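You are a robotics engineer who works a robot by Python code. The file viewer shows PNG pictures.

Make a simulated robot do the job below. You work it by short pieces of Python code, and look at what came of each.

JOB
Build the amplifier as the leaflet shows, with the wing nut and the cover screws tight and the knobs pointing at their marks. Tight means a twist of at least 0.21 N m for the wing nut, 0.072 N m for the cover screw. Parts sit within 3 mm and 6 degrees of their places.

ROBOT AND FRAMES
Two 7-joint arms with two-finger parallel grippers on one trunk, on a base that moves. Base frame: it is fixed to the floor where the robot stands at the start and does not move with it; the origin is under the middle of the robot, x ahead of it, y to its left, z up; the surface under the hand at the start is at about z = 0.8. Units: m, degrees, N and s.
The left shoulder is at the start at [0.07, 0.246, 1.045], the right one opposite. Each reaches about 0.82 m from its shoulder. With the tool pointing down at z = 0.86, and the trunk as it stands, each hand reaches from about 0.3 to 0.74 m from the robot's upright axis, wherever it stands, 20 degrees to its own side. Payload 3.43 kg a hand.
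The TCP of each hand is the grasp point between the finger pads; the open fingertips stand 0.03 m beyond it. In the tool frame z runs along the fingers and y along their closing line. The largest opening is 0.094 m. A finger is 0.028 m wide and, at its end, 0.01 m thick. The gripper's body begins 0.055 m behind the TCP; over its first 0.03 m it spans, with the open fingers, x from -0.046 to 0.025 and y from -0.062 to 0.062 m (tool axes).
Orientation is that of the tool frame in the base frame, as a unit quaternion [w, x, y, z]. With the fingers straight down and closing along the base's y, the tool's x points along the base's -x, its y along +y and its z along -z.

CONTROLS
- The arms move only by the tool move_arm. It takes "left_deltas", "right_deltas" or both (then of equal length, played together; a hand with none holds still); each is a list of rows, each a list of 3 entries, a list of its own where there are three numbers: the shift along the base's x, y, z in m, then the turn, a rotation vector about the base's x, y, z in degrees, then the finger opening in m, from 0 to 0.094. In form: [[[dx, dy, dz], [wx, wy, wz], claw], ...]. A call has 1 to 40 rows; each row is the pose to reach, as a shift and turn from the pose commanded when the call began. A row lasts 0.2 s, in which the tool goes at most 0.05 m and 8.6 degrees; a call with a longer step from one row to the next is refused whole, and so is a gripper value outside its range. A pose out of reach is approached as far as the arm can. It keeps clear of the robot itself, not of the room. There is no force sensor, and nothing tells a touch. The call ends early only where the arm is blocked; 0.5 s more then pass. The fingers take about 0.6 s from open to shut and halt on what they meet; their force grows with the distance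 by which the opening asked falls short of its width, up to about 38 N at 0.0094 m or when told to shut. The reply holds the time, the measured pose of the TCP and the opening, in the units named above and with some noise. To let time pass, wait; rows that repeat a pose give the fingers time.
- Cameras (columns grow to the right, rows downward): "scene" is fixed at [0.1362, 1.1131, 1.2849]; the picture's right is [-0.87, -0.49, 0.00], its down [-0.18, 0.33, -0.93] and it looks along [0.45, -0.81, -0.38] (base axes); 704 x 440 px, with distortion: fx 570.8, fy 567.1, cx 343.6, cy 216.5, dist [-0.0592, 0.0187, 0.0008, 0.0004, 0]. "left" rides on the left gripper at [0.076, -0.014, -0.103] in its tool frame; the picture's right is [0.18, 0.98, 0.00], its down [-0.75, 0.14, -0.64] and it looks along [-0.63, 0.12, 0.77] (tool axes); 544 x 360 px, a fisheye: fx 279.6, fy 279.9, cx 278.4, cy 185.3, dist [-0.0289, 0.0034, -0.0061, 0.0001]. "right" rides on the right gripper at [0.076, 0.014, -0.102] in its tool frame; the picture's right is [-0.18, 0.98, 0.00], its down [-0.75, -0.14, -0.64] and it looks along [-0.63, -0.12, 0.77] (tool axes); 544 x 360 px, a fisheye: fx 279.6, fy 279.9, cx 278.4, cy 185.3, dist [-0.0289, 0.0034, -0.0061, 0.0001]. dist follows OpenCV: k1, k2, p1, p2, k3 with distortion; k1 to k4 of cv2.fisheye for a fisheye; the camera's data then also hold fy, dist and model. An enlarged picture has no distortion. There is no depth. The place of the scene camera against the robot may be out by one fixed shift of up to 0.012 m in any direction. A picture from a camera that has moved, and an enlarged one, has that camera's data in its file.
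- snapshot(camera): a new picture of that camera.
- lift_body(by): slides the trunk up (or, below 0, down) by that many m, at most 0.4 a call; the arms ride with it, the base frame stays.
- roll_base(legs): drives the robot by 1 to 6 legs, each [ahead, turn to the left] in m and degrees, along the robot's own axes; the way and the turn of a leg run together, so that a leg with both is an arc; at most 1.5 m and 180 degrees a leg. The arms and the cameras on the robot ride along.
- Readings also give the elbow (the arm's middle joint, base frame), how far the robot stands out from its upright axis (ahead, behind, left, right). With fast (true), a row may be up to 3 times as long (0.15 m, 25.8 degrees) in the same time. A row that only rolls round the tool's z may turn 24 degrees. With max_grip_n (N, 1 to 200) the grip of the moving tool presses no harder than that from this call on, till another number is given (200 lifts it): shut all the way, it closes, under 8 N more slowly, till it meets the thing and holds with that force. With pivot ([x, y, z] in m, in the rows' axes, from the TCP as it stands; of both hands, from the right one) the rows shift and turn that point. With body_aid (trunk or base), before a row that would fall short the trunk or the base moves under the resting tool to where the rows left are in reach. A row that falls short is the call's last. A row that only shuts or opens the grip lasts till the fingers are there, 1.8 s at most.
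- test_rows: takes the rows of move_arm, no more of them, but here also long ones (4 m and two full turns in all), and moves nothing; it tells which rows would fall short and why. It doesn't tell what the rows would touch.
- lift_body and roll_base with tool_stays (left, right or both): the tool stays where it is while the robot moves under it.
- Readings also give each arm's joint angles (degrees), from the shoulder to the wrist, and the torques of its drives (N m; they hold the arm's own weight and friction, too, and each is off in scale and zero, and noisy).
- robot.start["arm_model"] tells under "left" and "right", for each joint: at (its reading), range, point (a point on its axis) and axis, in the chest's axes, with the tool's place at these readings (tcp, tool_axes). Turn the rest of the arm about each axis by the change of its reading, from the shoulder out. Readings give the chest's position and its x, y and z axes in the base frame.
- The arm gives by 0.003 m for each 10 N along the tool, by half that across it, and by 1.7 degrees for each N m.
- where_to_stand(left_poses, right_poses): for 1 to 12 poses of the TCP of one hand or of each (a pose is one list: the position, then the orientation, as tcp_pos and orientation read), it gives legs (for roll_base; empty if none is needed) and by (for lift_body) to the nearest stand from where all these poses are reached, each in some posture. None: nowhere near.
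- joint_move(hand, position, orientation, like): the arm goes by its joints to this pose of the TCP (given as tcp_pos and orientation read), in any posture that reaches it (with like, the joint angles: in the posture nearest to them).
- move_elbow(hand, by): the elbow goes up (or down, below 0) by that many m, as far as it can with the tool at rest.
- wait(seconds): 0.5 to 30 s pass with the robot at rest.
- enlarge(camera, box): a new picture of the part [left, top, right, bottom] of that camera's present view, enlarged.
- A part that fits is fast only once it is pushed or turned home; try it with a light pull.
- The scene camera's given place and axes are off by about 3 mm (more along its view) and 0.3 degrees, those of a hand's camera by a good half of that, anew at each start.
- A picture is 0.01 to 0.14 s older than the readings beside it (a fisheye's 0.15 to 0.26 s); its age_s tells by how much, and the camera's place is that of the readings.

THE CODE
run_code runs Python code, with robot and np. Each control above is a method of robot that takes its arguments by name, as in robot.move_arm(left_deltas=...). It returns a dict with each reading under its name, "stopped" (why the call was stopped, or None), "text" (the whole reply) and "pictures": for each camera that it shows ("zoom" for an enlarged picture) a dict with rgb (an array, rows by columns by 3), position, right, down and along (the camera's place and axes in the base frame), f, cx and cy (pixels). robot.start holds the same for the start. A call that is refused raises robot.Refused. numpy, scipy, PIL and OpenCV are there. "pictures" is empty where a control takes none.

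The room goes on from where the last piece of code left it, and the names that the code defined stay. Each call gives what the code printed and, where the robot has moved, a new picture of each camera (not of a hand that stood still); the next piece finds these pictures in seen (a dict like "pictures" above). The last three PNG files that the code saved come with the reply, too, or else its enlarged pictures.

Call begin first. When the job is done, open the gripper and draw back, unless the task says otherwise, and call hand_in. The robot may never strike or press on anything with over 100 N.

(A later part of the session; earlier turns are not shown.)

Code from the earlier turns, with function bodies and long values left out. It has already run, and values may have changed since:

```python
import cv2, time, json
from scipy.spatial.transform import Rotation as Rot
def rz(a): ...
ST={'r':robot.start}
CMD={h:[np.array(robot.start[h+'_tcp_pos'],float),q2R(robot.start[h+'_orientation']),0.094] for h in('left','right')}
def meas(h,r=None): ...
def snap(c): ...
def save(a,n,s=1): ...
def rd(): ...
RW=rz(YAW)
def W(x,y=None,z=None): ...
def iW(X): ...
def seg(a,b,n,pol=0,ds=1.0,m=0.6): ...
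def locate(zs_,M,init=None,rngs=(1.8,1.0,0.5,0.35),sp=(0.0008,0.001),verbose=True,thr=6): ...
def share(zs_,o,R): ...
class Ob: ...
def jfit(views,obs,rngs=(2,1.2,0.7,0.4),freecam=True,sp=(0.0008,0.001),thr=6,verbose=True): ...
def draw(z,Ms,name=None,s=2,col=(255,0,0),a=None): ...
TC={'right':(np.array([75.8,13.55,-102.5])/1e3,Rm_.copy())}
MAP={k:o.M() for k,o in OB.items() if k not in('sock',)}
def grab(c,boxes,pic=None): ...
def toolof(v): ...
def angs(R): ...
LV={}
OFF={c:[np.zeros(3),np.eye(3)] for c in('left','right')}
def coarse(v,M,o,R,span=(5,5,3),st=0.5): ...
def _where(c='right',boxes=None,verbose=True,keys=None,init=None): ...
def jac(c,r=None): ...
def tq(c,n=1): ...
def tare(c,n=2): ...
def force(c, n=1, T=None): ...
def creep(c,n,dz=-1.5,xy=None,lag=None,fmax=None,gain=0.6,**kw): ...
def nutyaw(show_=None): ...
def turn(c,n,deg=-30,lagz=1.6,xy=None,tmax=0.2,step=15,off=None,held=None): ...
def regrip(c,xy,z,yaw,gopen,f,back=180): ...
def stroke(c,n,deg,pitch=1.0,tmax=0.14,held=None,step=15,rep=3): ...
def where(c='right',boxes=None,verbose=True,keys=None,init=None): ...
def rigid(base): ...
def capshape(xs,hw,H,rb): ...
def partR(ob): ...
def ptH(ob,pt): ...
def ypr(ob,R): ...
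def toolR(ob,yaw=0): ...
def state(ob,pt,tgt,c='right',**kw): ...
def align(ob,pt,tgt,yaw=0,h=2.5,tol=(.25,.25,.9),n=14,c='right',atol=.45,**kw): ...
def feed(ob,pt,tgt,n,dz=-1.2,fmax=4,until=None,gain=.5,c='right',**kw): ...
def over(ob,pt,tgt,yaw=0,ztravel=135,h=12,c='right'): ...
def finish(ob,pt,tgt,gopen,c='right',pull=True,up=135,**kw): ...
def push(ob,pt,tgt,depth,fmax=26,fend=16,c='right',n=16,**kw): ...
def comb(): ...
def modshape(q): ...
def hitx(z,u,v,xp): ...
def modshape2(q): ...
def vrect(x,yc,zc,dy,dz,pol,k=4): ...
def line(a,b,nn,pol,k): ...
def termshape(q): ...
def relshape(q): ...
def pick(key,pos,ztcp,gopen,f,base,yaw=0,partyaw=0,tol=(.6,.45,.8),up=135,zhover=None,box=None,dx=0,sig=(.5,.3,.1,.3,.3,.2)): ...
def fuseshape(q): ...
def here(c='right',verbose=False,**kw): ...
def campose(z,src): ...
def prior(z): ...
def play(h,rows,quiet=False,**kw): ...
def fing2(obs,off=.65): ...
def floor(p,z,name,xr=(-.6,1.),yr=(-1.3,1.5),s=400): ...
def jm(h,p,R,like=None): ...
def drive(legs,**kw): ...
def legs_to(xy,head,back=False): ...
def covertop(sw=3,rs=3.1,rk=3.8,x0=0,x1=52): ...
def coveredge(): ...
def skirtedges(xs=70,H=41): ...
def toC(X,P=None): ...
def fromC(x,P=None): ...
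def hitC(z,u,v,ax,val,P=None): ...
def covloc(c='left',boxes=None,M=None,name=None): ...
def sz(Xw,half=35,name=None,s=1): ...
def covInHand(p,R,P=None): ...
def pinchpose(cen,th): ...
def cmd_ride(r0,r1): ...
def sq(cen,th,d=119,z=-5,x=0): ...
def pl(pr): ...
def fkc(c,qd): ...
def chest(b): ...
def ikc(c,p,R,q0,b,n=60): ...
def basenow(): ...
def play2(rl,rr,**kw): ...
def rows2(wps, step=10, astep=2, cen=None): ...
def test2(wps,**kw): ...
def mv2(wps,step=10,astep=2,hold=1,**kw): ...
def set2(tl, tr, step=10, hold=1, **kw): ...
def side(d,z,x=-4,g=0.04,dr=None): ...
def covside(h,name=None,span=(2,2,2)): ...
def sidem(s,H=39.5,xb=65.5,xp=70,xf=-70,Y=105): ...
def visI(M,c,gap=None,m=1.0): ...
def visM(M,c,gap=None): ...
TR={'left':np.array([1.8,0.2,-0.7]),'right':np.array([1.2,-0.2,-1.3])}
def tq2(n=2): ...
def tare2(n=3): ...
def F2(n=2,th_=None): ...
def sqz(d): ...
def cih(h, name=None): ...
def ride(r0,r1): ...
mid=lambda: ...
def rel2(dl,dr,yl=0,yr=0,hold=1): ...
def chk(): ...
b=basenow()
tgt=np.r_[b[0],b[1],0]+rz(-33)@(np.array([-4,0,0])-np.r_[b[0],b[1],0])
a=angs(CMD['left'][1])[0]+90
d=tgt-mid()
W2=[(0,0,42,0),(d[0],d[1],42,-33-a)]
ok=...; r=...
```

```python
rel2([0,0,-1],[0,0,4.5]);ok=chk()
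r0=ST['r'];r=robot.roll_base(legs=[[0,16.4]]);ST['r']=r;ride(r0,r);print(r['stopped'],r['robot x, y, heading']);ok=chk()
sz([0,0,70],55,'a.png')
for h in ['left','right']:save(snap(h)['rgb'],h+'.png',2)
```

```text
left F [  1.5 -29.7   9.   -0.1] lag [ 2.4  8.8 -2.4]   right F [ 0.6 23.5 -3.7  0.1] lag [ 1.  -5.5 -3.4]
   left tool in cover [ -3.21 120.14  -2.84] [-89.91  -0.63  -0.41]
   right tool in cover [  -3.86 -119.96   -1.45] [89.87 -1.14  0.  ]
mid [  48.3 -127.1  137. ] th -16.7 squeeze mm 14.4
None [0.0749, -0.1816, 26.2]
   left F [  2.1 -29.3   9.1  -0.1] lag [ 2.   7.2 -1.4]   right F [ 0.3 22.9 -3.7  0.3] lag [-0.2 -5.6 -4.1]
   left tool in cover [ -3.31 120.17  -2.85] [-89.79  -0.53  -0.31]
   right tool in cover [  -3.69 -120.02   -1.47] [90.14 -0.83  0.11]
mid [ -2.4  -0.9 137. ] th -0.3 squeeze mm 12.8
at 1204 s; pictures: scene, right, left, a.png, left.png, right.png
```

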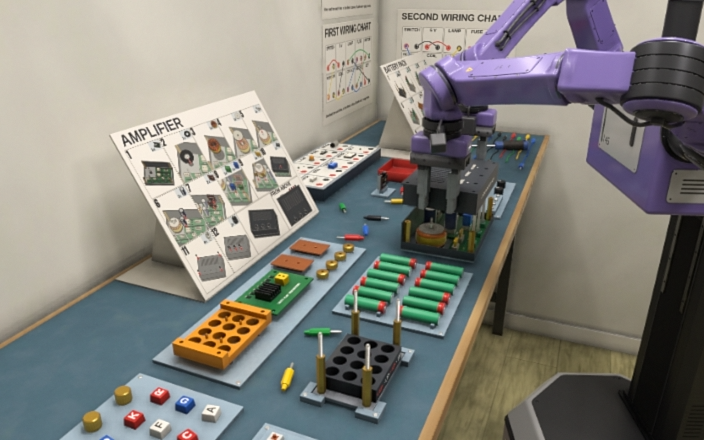

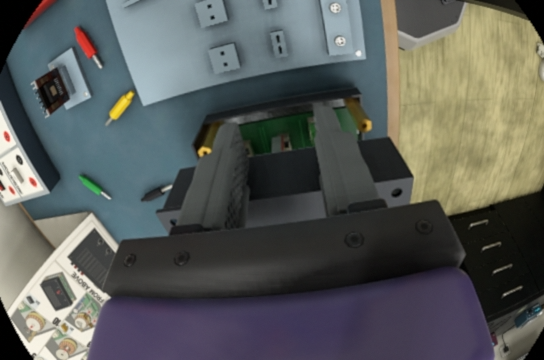

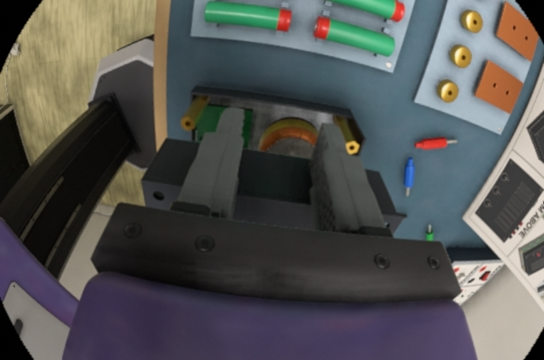

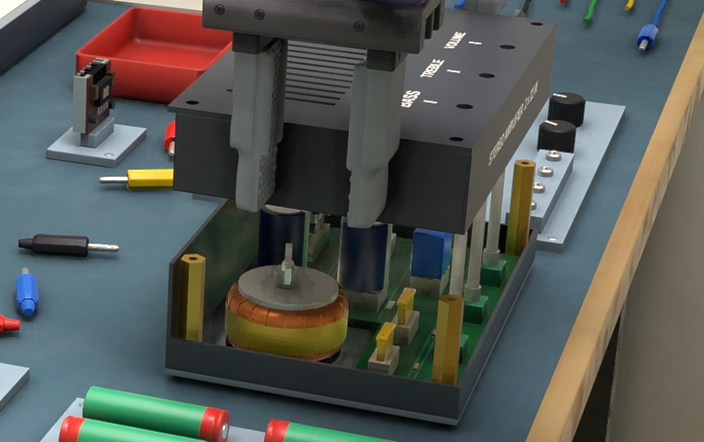

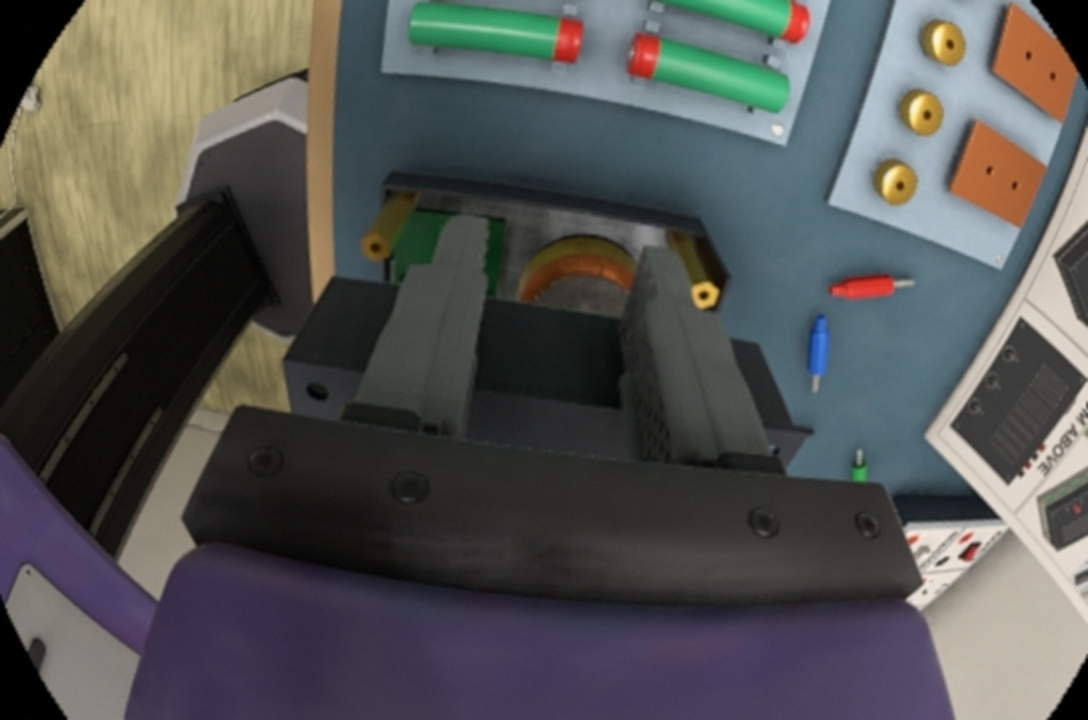

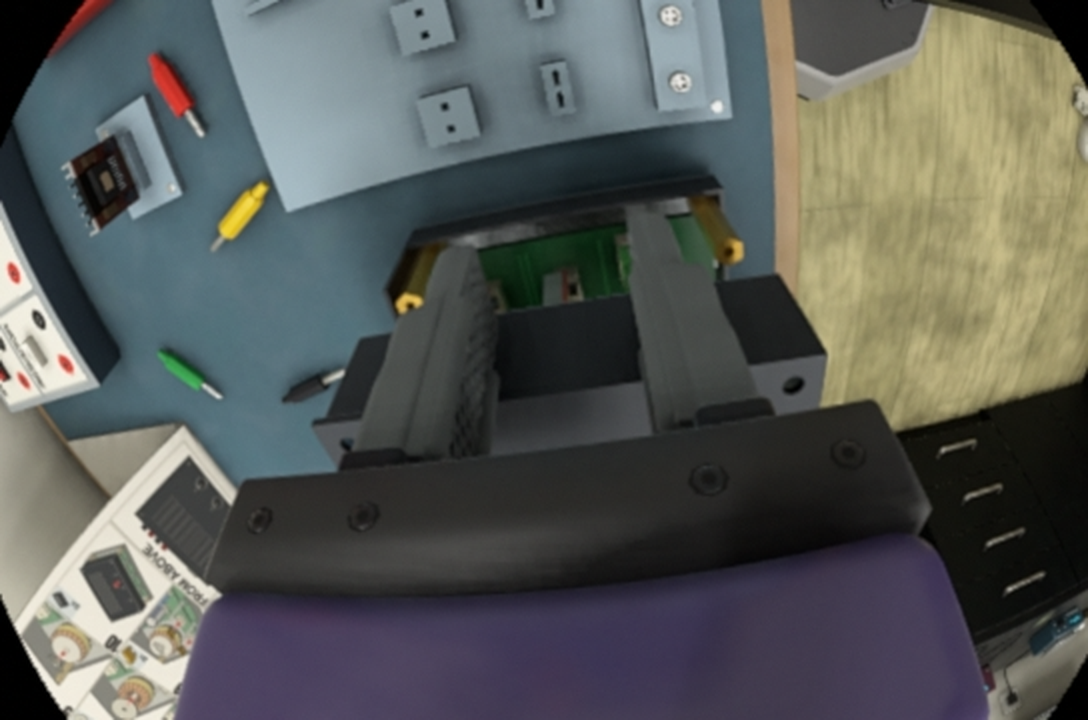

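```python
for k in ['soFR','soFL','soBR','soBL','C_rimO','C_rimI','C_back','C_shR','C_shM','C_shL']:
    m=MAP[k];print(k,len(m),m[:,:3].min(0).round(2),m[:,:3].max(0).round(2),set(m[:,9]))
CBX={'left':[[165,70,255,150],[240,75,320,145],[305,85,385,165]],'right':[[180,95,260,170],[240,85,320,155],[310,70,390,145]]}
def chside(s):
    y=105*s
    return np.vstack([MAP['soF'+'RL'[s>0]],MAP['soB'+'RL'[s>0]],line([-70,y,22],[68,y,22],[0,s,0],0,60),line([-68,103*s,22],[68,103*s,22],[0,-s,0],0,60)])
out=[]
for h in TR:
    s=1 if h=='left' else -1;v=grab(h,CBX[h]);o,R=prior(v[0]);share(v,o,R);LV[h]=v
    save(np.hstack([cv2.resize(np.clip(draw(z,[chside(s)],s=1.2)*1.4,0,255),(560,520)) for z in v]),h+'.png')
```

```text
soFR 30 [ -66.23 -101.31   61.1 ] [-55.69 -90.66  61.1 ] {np.float64(-1.0)}
soFL 30 [-66.26  90.68  61.02] [-55.69 101.36  61.02] {np.float64(-1.0)}
soBR 30 [  55.7  -101.39   61.02] [ 66.38 -90.6   61.02] {np.float64(-1.0)}
soBL 30 [55.69 90.63 61.01] [ 66.31 101.36  61.01] {np.float64(-1.0)}
C_rimO 137 [ -70.02 -105.05   21.92] [ 56.02 105.03  21.92] {np.float64(0.0)}
C_rimI 134 [ -67.98 -102.97   21.86] [ 53.99 102.98  21.86] {np.float64(0.0)}
C_back 122 [ 67.82 -91.    60.75] [69.91 91.   60.75] {np.float64(0.0)}
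C_shR 16 [-56.6  -51.62  77.64] [-53.29 -48.32  77.64] {np.float64(-1.0)}
C_shM 16 [-56.62  -1.63  77.61] [-53.3    1.68  77.61] {np.float64(-1.0)}
C_shL 16 [-56.59  48.39  77.53] [-53.3   51.68  77.53] {np.float64(-1.0)}
at 1204 s; pictures: left.png, right.png
```

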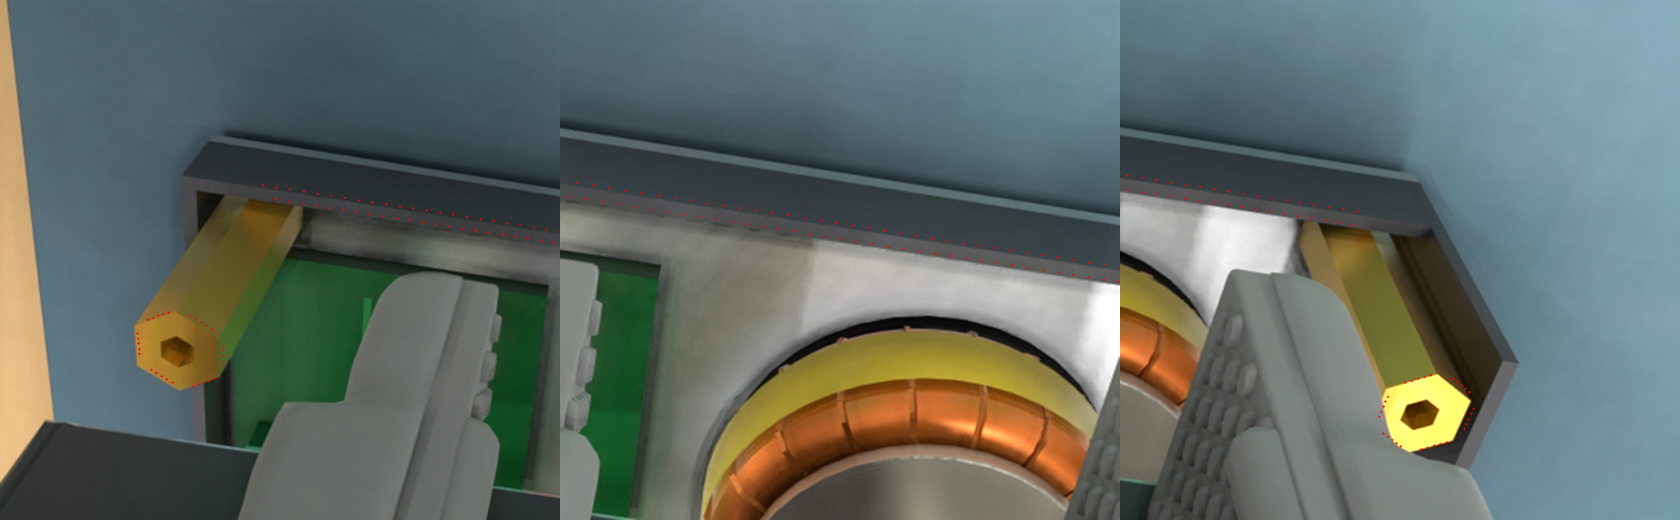

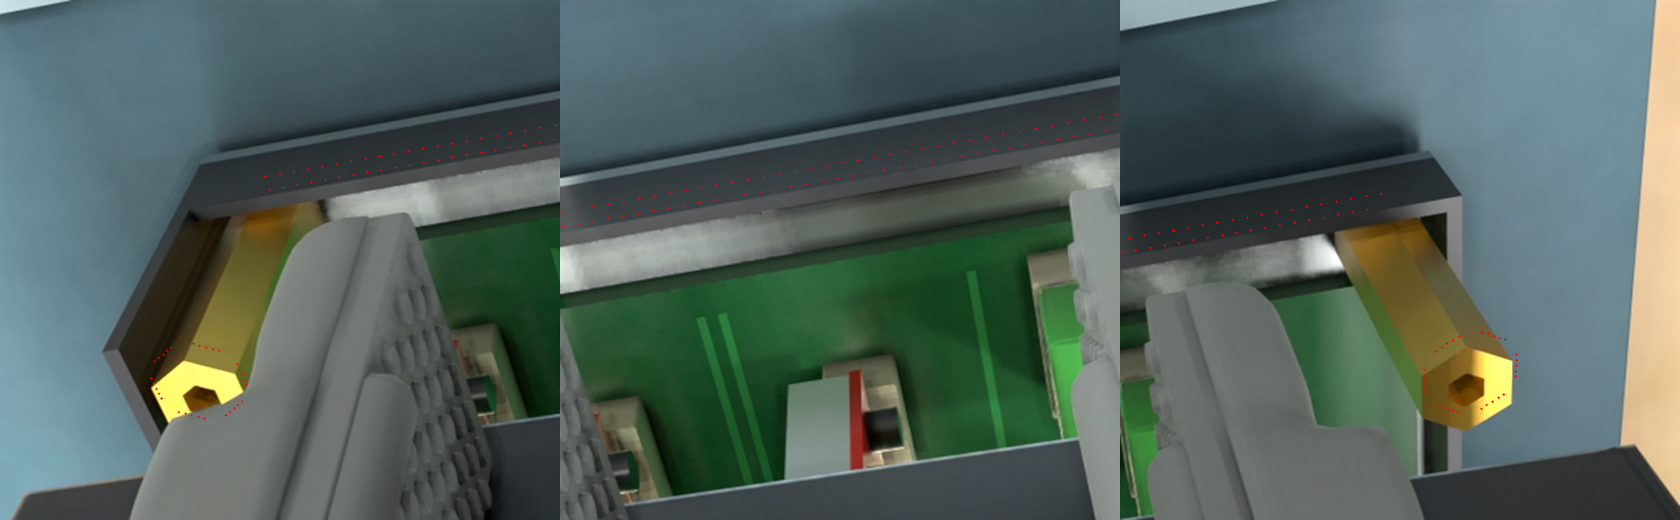

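```python
def chside(s):
    y=105*s;ln=lambda a,b,n,k,pol=0:line(a,b,n,pol,k)
    return np.vstack([MAP['soF'+'RL'[s>0]],MAP['soB'+'RL'[s>0]],ln([-70,y,22],[68,y,22],[0,s,0],30),ln([-60,103*s,22],[60,103*s,22],[0,-s,0],50),
      ln([-70,y,3],[-70,y,22],[-1,0,0],12),ln([70,y,3],[70,y,61],[1,0,0],24),ln([-70,y,22],[-70,y-12*s,22],[-1,0,0],10),ln([70,y,61],[70,y-14*s,61],[1,0,0],10),ln([68,y,61],[68,y-14*s,61],[-1,0,0],8),ln([68,y,24],[68,y,61],[-1,0,0],14)])
def hidC(M,h,top):
    # hidden by the cover (box 140x210x41 with top at 'top')
    o=iW(W(iW(CMD[h][0])+OFF[h][0])+CMD[h][1]@TC[h][0]);ok=np.ones(len(M),bool)
    for s in np.linspace(0.3,1,120):
        Y=o+(M[:,:3]-o)*s;ok&=~((abs(Y[:,0])<71.5)&(abs(Y[:,1])<106)&(Y[:,2]>top-43)&(Y[:,2]<top+1))
    return ok
def chloc(h,name=None,boxes=None,span=(3,3,3),verbose=False,M=None):
    s=1 if h=='left' else -1;M=chside(s) if M is None else M;top=iW(CMD[h][0])[2]+OFF[h][0][2]+2;M=M[visI(M,h,m=2)&hidC(M,h,top)];v=grab(h,boxes or CBX[h]);o,R=prior(v[0])
    locate(v,M,rngs=(1.4,.9,.6,.35),init=coarse(v,M,o,R,span=span),sp=(.002,.003),thr=3,verbose=verbose);p,R=toolof(v);LV[h]=v
    OFF[h]=[p-iW(CMD[h][0]),R@CMD[h][1].T]
    if name:save(np.hstack([cv2.resize(np.clip(draw(z,[M],s=1.2)*1.4,0,255),(560,520)) for z in v]),name)
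    return p,R
def covnow(names=False,**kw):
    o={}
    for h in TR:
        s=1 if h=='left' else -1;p,R=chloc(h,h+'.png' if names else None,**kw);pc,Rc2=cih(h);Q=RW.T@R@Rc2.T@RW
        f=lambda x:p+Q@(np.array(x,float)-pc);o[h]=np.array([f([-61,96*s,0]),f([61,96*s,0])])
        print('  ',h,'tool',p.round(2),angs(R).round(2),'t-r',(p-iW(meas(h)[0])).round(1),'holes err',(o[h]-[[-61,96*s,0],[61,96*s,0]]).round(2).tolist())
    P=np.vstack([o['left'],o['right']]);N=np.array([[-61,96,0],[61,96,0],[-61,-96,0],[61,-96,0.]]);cen=P.mean(0)
    Q=Rot.align_vectors(P-cen,N)[0];a=Q.as_euler('ZYX',degrees=True);sh=cen+Q.apply([[-55,y,0] for y in(50,0,-50)])-[[-54.95,y,0] for y in(50,0,-50)]
    print('cover',cen.round(2),'ypr',a.round(2),'res',abs(cen+Q.apply(N)-P).max().round(2),'shaft holes err',sh.round(2).tolist());return cen,a
for h in TR:OFF[h]=[iW(meas(h)[0])-iW(CMD[h][0]),np.eye(3)]
cen,a=covnow(True,verbose=True)
```

```text
loc n 168 inl 154 med 0.33 d mm [0.63 0.43 0.56] deg [ 0.08  0.02 -0.03]
   left tool in cover [ -3.32 120.17  -2.85] [-89.79  -0.54  -0.31]
   left tool [  1.37 118.34 134.15] [-90.61  -0.36  -0.01] t-r [ 0.8 -0.5 -0.2] holes err [[4.34, -0.99, 136.78], [4.32, -2.75, 137.4]]
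loc n 195 inl 186 med 0.41 d mm [-0.28 -1.66  0.24] deg [-0.24  0.05 -0.13]
   right tool in cover [  -3.68 -120.02   -1.48] [90.14 -0.8   0.12]
   right tool [  -2.33 -122.02  135.28] [89.27 -0.84  0.08] t-r [ 1.3 -3.   1. ] holes err [[1.73, -1.13, 136.7], [1.71, -2.98, 136.78]]
cover [  3.02  -1.96 136.92] ypr [-0.8  -0.17  0.1 ] res 0.18 shaft holes err [[3.68, -1.2, 136.85], [2.98, -1.2, 136.76], [2.28, -1.19, 136.67]]
at 1204 s; pictures: left.png, right.png
```

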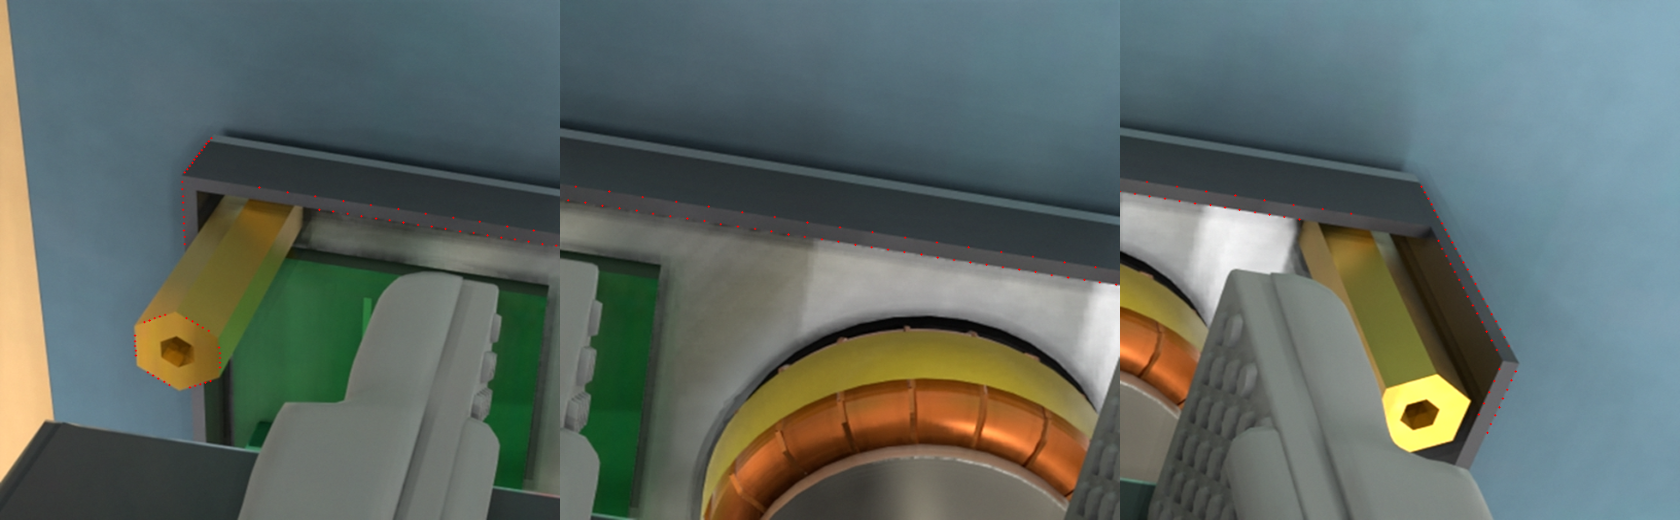

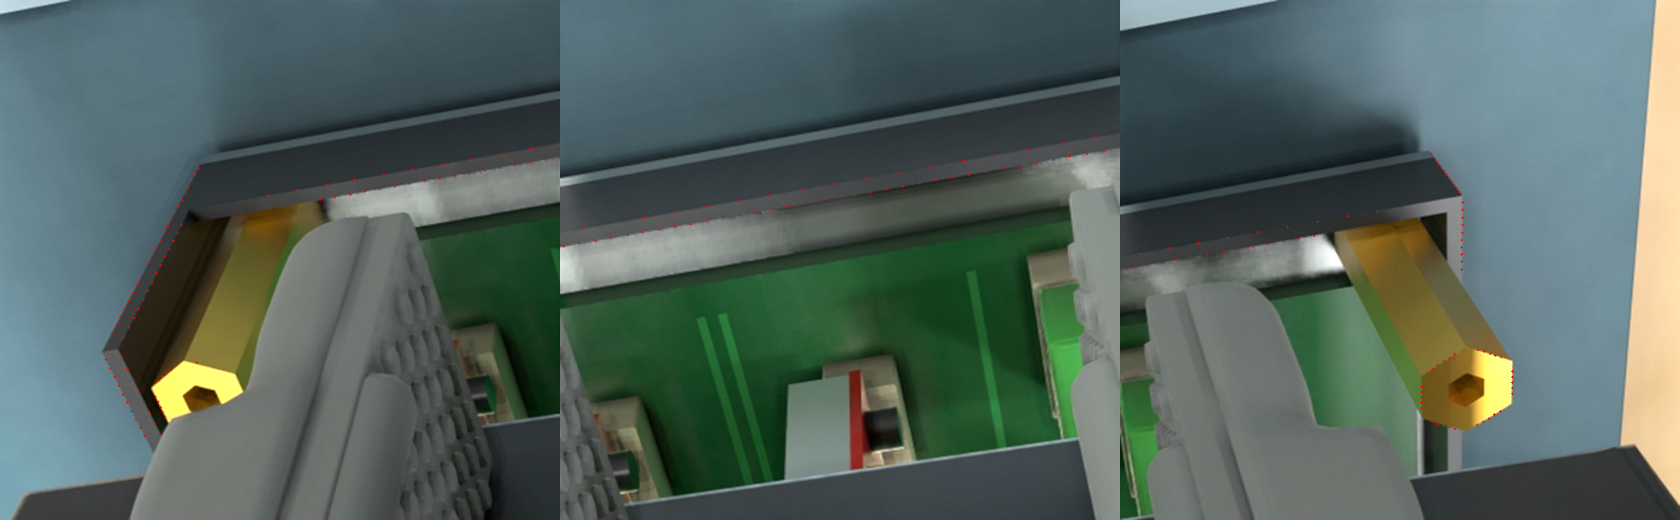

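```python
def corr(cen,a,dz=0,gain=0.9,yawhands=None):
    yw=-a[0]*gain;dx=np.radians(yw)*120;dzr=-np.radians(a[2])*120*gain*(abs(a[2])>.25)
    yh=yw if (abs(yw)>.4 if yawhands is None else yawhands) else 0
    d=np.r_[-cen[:2]*gain,dz];return rel2(d+[-dx,0,dzr],d+[dx,0,-dzr],yh,yh)
corr(cen,a);rd();cen,a=covnow()
corr(cen,a);mv2([(0,0,-14,0)],step=4);rd();cen,a=covnow()
corr(cen,a);mv2([(0,0,-(cen[2]-109),0)],step=4);rd();cen,a=covnow(True)
F2()
```

```text
left tool in cover [ -3.28 120.19  -2.76] [-89.84  -0.83  -0.34]
   left tool [ -2.85 120.45 133.83] [-89.74  -0.43  -0.1 ] t-r [ 1.7 -0.8  0.2] holes err [[0.46, 0.19, 136.52], [0.46, 0.39, 137.02]]
   right tool in cover [  -3.74 -120.02   -1.49] [89.96 -0.74  0.11]
   right tool [  -2.98 -119.63  135.87] [90.   -1.02  0.14] t-r [ 2.1 -1.6 -0.1] holes err [[0.74, 0.35, 137.28], [0.74, 0.45, 137.21]]
cover [  0.6    0.34 137.01] ypr [ 0.08 -0.1  -0.14] res 0.14 shaft holes err [[0.48, 0.27, 136.79], [0.55, 0.27, 136.91], [0.62, 0.27, 137.03]]
   left tool in cover [ -3.3  120.16  -2.85] [-89.81  -0.58  -0.32]
   left tool [ -3.34 119.15 120.29] [-89.8   -0.54  -0.25] t-r [ 1.7 -1.   1.1] holes err [[-0.04, -1.02, 123.09], [-0.04, -1.0, 123.23]]
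   right tool in cover [  -3.71 -120.05   -1.41] [89.99 -0.9   0.13]
   right tool [  -3.49 -120.5   121.46] [90.1  -1.25  0.31] t-r [ 3.1 -1.2 -0.6] holes err [[0.18, -0.55, 122.9], [0.18, -0.32, 122.52]]
cover [  0.07  -0.72 122.93] ypr [0.06 0.06 0.13] res 0.34 shaft holes err [[-0.04, -0.78, 123.11], [0.02, -0.78, 122.99], [0.08, -0.78, 122.87]]
   left tool in cover [ -3.31 120.17  -2.83] [-89.74  -0.63  -0.31]
   left tool [ -3.2  120.34 105.79] [-89.87  -0.35  -0.03] t-r [ 1.4 -1.2  0.7] holes err [[0.04, 0.32, 108.46], [0.04, 0.05, 109.05]]
   right tool in cover [  -3.73 -120.03   -1.49] [90.02 -0.73  0.13]
   right tool [  -4.1  -119.73  107.22] [89.88 -1.07  0.26] t-r [ 0.4 -1.8 -0.8] holes err [[-0.3, 0.45, 108.7], [-0.3, 0.14, 108.42]]
cover [ -0.13   0.24 108.66] ypr [-0.11 -0.08  0.06] res 0.22 shaft holes err [[-0.08, 0.35, 108.64], [-0.18, 0.35, 108.59], [-0.28, 0.35, 108.53]]
   left F [  1.8 -29.1   9.7  -0.1] lag [ 1.5  7.8 -2.7]   right F [ 0.1 22.6 -3.9  0.2] lag [ 0.9 -6.6 -2.5]
at 1211 s; pictures: scene, right, left, left.png, right.png
```

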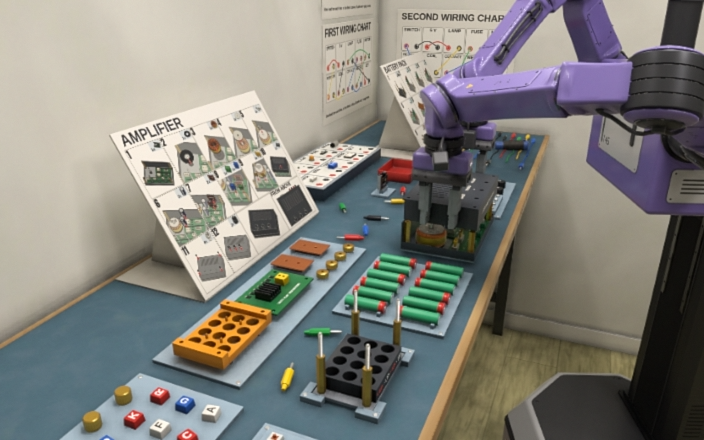

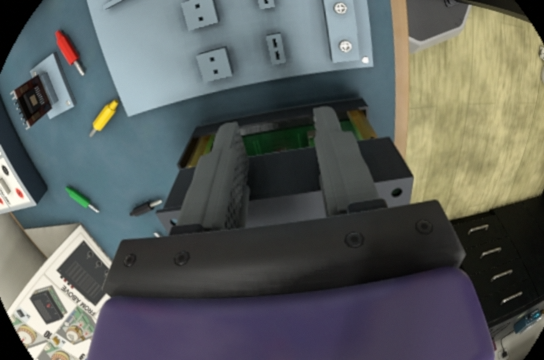

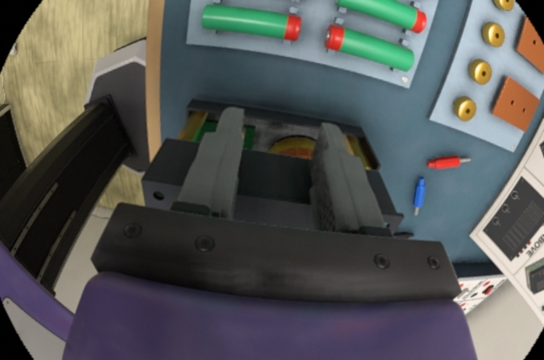

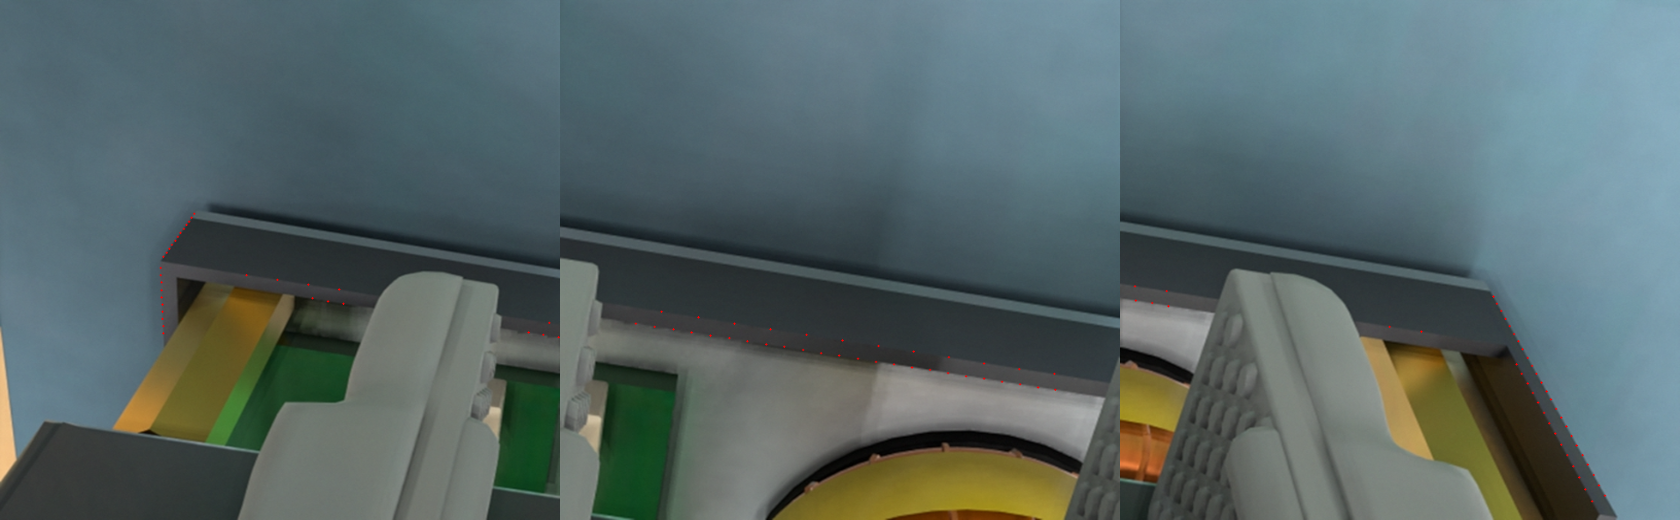

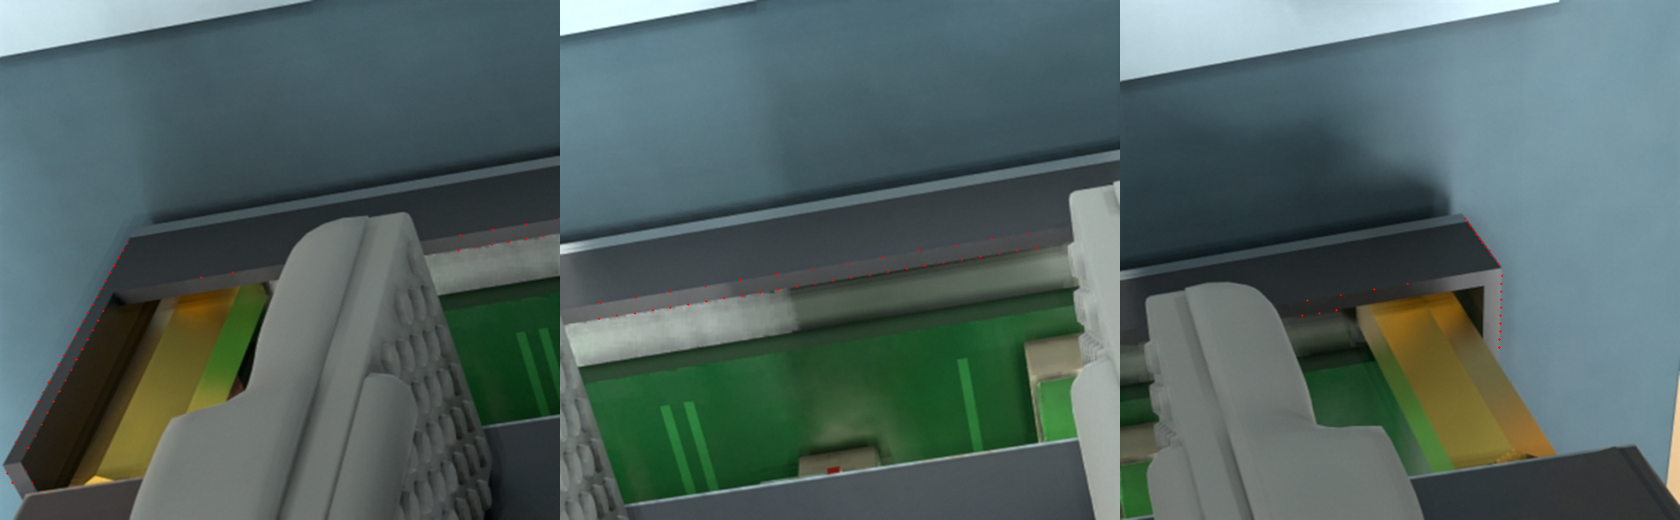

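```python
for h in TR:
    s=1 if h=='left' else -1
    ok=visI(line([-70,105*s,4],[70,105*s,4],[0,0,1],0,60),h,m=2.5)
    ob=Ob(lambda q:np.vstack([line([-70,105*s,q[0]],[70,105*s,q[0]],[0,0,1],1,60)[ok],line([-70,105*s,q[1]],[70,105*s,q[1]],[0,0,1],-1,60)[ok]]),np.array([3.,6.]),(2,2))
    jfit([LV[h]],{'m':ob},freecam=False,thr=3,rngs=(1.2,.7,.4));ZS=ob.p.copy()
    save(np.hstack([cv2.resize(np.clip(draw(z,[ob.M()],s=1.2)*1.4,0,255),(560,520)) for z in LV[h]]),h+'.png')
```

```text
m [2.96 6.05] n 86 inl 86
m [2.84 5.94] n 92 inl 92
at 1211 s; pictures: left.png, right.png
```

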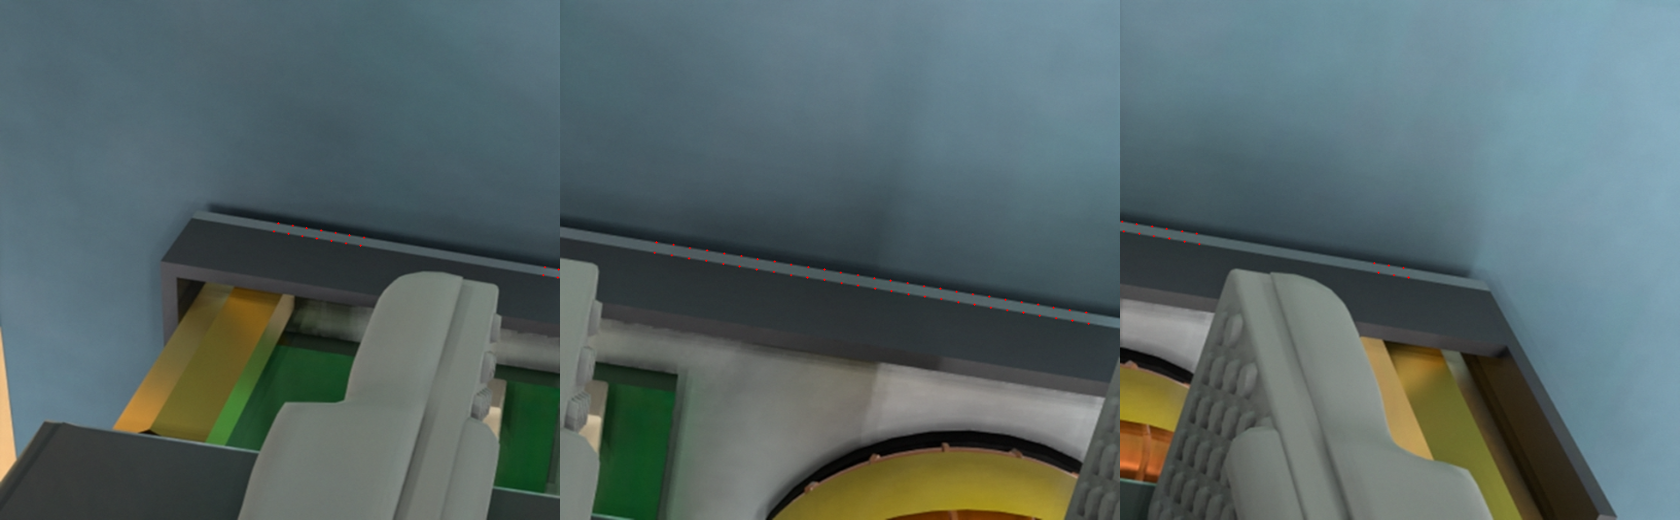

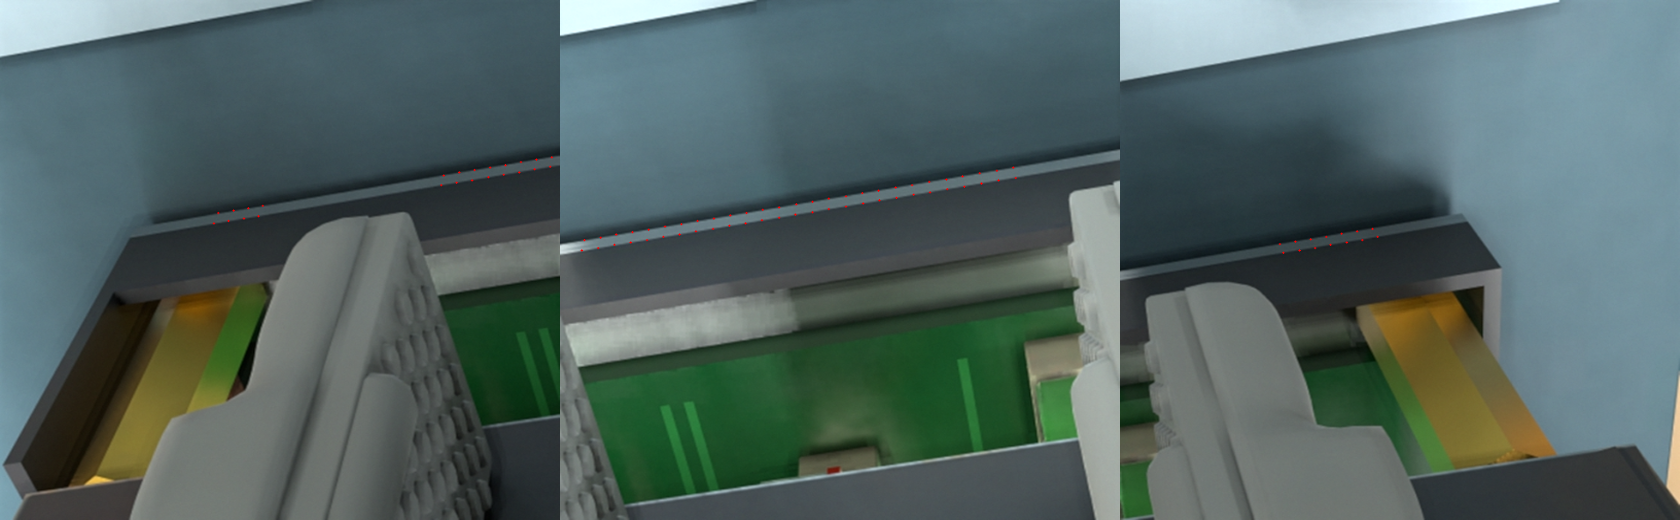

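```python
_chside=chside
def chside(s):return np.vstack([_chside(s),seg([-70,105*s,2.9],[70,105*s,2.9],[0,0,1],1,2,1),seg([-70,105*s,6],[70,105*s,6],[0,0,1],-1,2,1)])
CBX={'left':[[150,85,240,165],[240,85,320,160],[315,100,395,180]],'right':[[165,110,245,185],[240,95,320,165],[315,85,395,160]]}
for dz in (-5,-5,-7,-6):
    corr(cen,a,dz,gain=0.7);rd();cen,a=covnow(span=(2,2,2));o=F2(1)
    if o[0][2]+o[1][2]<0 or abs(a[1])>.8:break
sz([0,0,70],55,'a.png')
```

```text
left tool in cover [ -3.37 120.12  -2.94] [-89.65  -0.27  -0.26]
   left tool [ -2.43 120.21 101.74] [-90.02  -0.46  -0.12] t-r [ 2.  -0.5 -0.2] holes err [[0.77, 0.46, 104.45], [0.77, -0.34, 104.75]]
   right tool in cover [  -3.56 -120.04   -1.32] [90.21 -1.19  0.29]
   right tool [  -4.46 -119.75  101.73] [89.65 -1.09  0.21] t-r [ 1.4 -2.7  1.3] holes err [[-0.67, 0.85, 103.01], [-0.67, -0.35, 103.18]]
cover [  0.05   0.16 103.85] ypr [-0.44 -0.11  0.45] res 0.22 shaft holes err [[0.39, 0.58, 104.13], [0.0, 0.58, 103.74], [-0.39, 0.58, 103.35]]
   left F [  2.3 -30.9   9.2   0. ] lag [ 1.7  7.1 -0.9]   right F [-0.7 24.6 -4.   0.2] lag [-0.6 -5.5 -5.1]
   left tool in cover [ -3.44 120.09  -2.8 ] [-89.66  -0.89  -0.16]
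   left tool [ -3.14 120.28  95.45] [-89.76  -0.48   0.01] t-r [ 3.  -1.1  0. ] holes err [[0.25, 0.32, 98.24], [0.25, 0.1, 98.62]]
   right tool in cover [  -3.49 -120.06   -1.54] [90.23 -0.27  0.35]
   right tool [  -3.69 -119.71   97.44] [89.97 -0.76  0.12] t-r [ 1.5 -2.3  0.1] holes err [[-0.09, 0.62, 98.54], [-0.09, 0.07, 99.04]]
cover [ 0.08  0.28 98.61] ypr [-0.12 -0.21 -0.11] res 0.21 shaft holes err [[0.14, 0.4, 98.32], [0.03, 0.4, 98.41], [-0.08, 0.4, 98.51]]
   left F [  1.4 -31.2   9.7  -0.1] lag [ 0.6  7.8 -1.7]   right F [-0.2 25.  -3.5  0.2] lag [-0.6 -5.8 -3.8]
   left tool in cover [ -3.47 120.08  -2.7 ] [-89.65  -1.29  -0.12]
   left tool [ -3.4  120.13  87.79] [-89.74  -0.42   0.03] t-r [ 2.6  0.  -0.1] holes err [[0.02, 0.19, 90.7], [0.02, -0.02, 91.04]]
   right tool in cover [  -3.5  -120.06   -1.65] [90.23  0.12  0.35]
   right tool [  -3.78 -119.9    91.39] [90.   -0.81  0.13] t-r [ 1.4 -1.1 -0.6] holes err [[-0.19, 0.41, 92.42], [-0.19, -0.07, 92.91]]
cover [-0.09  0.13 91.77] ypr [-0.09 -0.19 -0.54] res 0.18 shaft holes err [[-0.06, 0.21, 91.12], [-0.14, 0.21, 91.58], [-0.22, 0.22, 92.05]]
   left F [  1.2 -31.2   9.8  -0.1] lag [ 1.   6.8 -2.2]   right F [-0.1 24.6 -4.9  0.2] lag [-0.7 -7.  -2.1]
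   left tool in cover [ -3.45 120.12  -2.94] [-89.69  -0.41  -0.12]
   left tool [ -2.89 120.28  83.32] [-89.69  -0.42  -0.01] t-r [ 1.4 -1.4  0.5] holes err [[0.56, 0.16, 86.13], [0.56, 0.15, 86.37]]
   right tool in cover [  -3.43 -120.1    -1.44] [90.23 -0.66  0.42]
   right tool [  -2.87 -119.82   83.64] [90.05 -0.71  0.12] t-r [ 2.  -2.8  1.1] holes err [[0.63, 0.46, 84.76], [0.63, 0.07, 85.4]]
cover [ 0.59  0.21 85.66] ypr [-0.01 -0.21  0.35] res 0.23 shaft holes err [[0.55, 0.22, 85.77], [0.54, 0.22, 85.47], [0.53, 0.22, 85.16]]
   left F [  1.  -28.4  10.3  -0.2] lag [ 2.8  8.4 -2.1]   right F [ 0.2 22.  -4.1  0.1] lag [-0.6 -5.1 -4.9]
at 1215 s; pictures: scene, right, left, a.png
```

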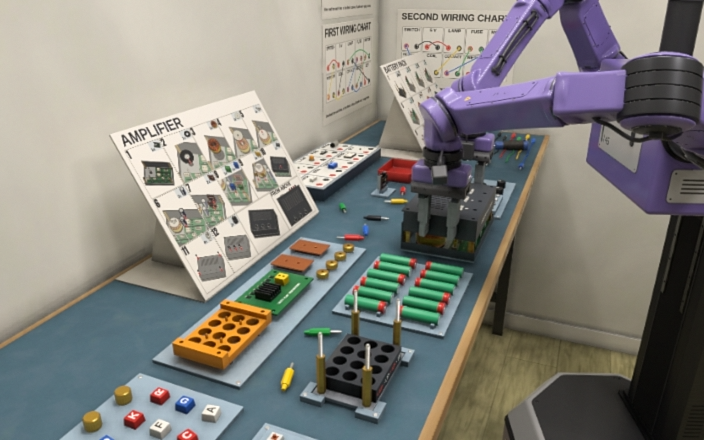

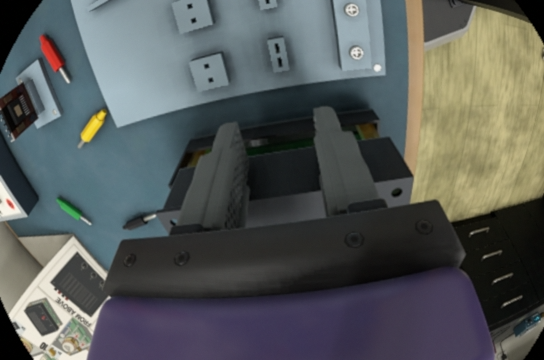

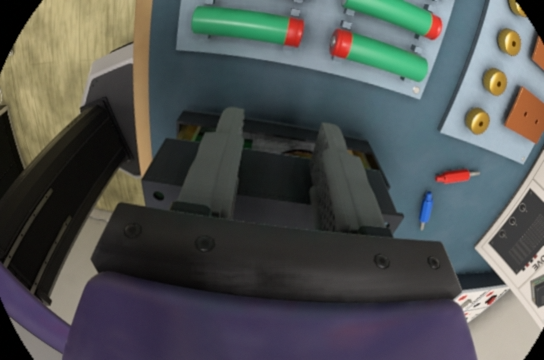

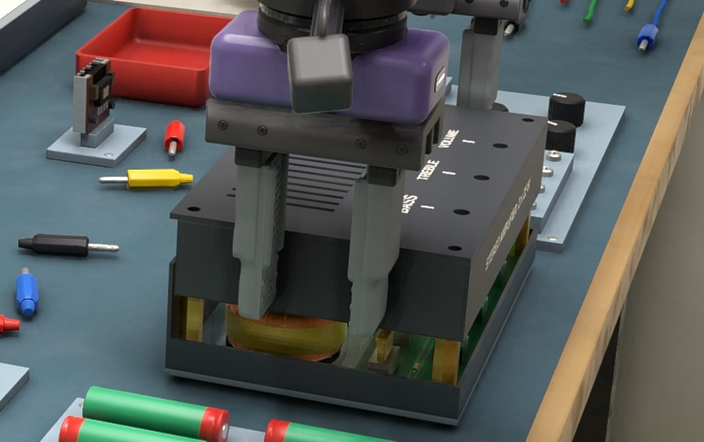

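```python
for dz in (-3,-3,-3,-3):
    corr(cen,a*[1,1,0],dz,gain=0.6);rd();cen,a=covnow(span=(1.5,1.5,2));o=F2(1)
    if o[0][2]+o[1][2]<1 or abs(a[1])>.8:break
sz([0,0,60],45,'a.png')
```

```text
left tool in cover [ -3.46 120.12  -2.83] [-89.68  -0.77  -0.12]
   left tool [ -2.95 119.58  79.68] [-89.68  -0.44   0.02] t-r [ 1.5 -1.9 -0.9] holes err [[0.5, -0.52, 82.51], [0.5, -0.52, 82.81]]
   right tool in cover [  -3.47 -120.09   -1.52] [90.22 -0.34  0.4 ]
   right tool [  -4.01 -118.87   79.27] [89.95 -1.19 -0.05] t-r [-0.1 -1.2 -1.5] holes err [[-0.44, 1.5, 79.97], [-0.44, 0.94, 80.96]]
cover [ 0.03  0.35 81.56] ypr [-0.24 -0.3   0.66] res 1.12 shaft holes err [[0.19, 0.58, 81.85], [-0.02, 0.58, 81.27], [-0.23, 0.59, 80.7]]
   left F [  0.8 -29.6  10.   -0.2] lag [ 3.   8.4 -1.3]   right F [ 0.5 23.1 -4.8  0.1] lag [ 0.7 -5.7 -3.6]
   left tool in cover [ -3.16 120.14  -2.97] [-90.07  -0.09  -0.38]
   left tool [ -3.97 119.57  76.62] [-89.33  -0.4    0.04] t-r [ 1.2 -2.6  0.9] holes err [[-0.51, -1.34, 79.03], [-0.52, 0.24, 79.92]]
   right tool in cover [  -3.51 -120.09   -1.53] [90.07 -0.32  0.4 ]
   right tool [  -2.63 -120.23   77.24] [90.3   1.26 -0.18] t-r [ 0.9 -0.5 -1.7] holes err [[0.77, -0.4, 78.86], [0.77, 0.04, 80.08]]
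cover [ 0.13 -0.36 79.47] ypr [ 0.41 -0.5   0.  ] res 0.53 shaft holes err [[-0.28, -0.76, 79.0], [0.08, -0.76, 79.0], [0.44, -0.76, 79.0]]
   left F [ -0.1 -28.7   9.9  -0.3] lag [ 2.6  9.3 -3.2]   right F [ 1.6 22.1 -5.  -0.1] lag [ 0.8 -7.5 -2.5]
   left tool in cover [ -3.15 120.16  -2.96] [-90.03  -0.08  -0.41]
   left tool [ -3.46 119.9   73.82] [-89.5   -0.42   0.03] t-r [ 1.7 -0.7  1.1] holes err [[-0.11, -0.81, 76.2], [-0.12, 0.3, 77.13]]
   right tool in cover [  -3.48 -120.1    -1.53] [90.15 -0.31  0.41]
   right tool [  -2.69 -120.35   75.34] [90.17 -0.61  0.06] t-r [-0.5 -0.9  0. ] holes err [[0.77, -0.26, 76.4], [0.77, -0.22, 77.14]]
cover [ 0.33 -0.25 76.72] ypr [ 0.27 -0.39 -0.03] res 0.28 shaft holes err [[0.05, -0.5, 76.31], [0.28, -0.5, 76.34], [0.51, -0.5, 76.37]]
   left F [  0.6 -28.1   9.7  -0.3] lag [ 2.2  7.5 -3.2]   right F [ 1.1 21.3 -4.7  0. ] lag [ 2.7 -7.5 -3.1]
   left tool in cover [ -3.41 120.15  -2.81] [-89.74  -0.78  -0.15]
   left tool [ -3.64 120.6   69.98] [-89.55  -0.39   0.04] t-r [ 2.3 -1.5 -0.3] holes err [[-0.16, 0.28, 72.76], [-0.16, 0.68, 73.18]]
   right tool in cover [  -3.51 -120.08   -1.57] [90.17 -0.23  0.38]
   right tool [  -1.64 -117.96   69.01] [90.13 -0.77  0.09] t-r [ 3.2 -0.6 -2.1] holes err [[1.88, 2.18, 70.06], [1.88, 2.1, 70.68]]
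cover [ 0.86  1.31 71.67] ypr [ 0.46 -0.25  0.78] res 1.35 shaft holes err [[0.41, 0.86, 72.12], [0.81, 0.87, 71.43], [1.21, 0.88, 70.75]]
   left F [  0.7 -28.5  10.3  -0.2] lag [ 1.2  8.9 -2.6]   right F [ 0.3 21.6 -4.7  0.1] lag [ 0.6 -5.5 -4.3]
at 1220 s; pictures: scene, right, left, a.png
```

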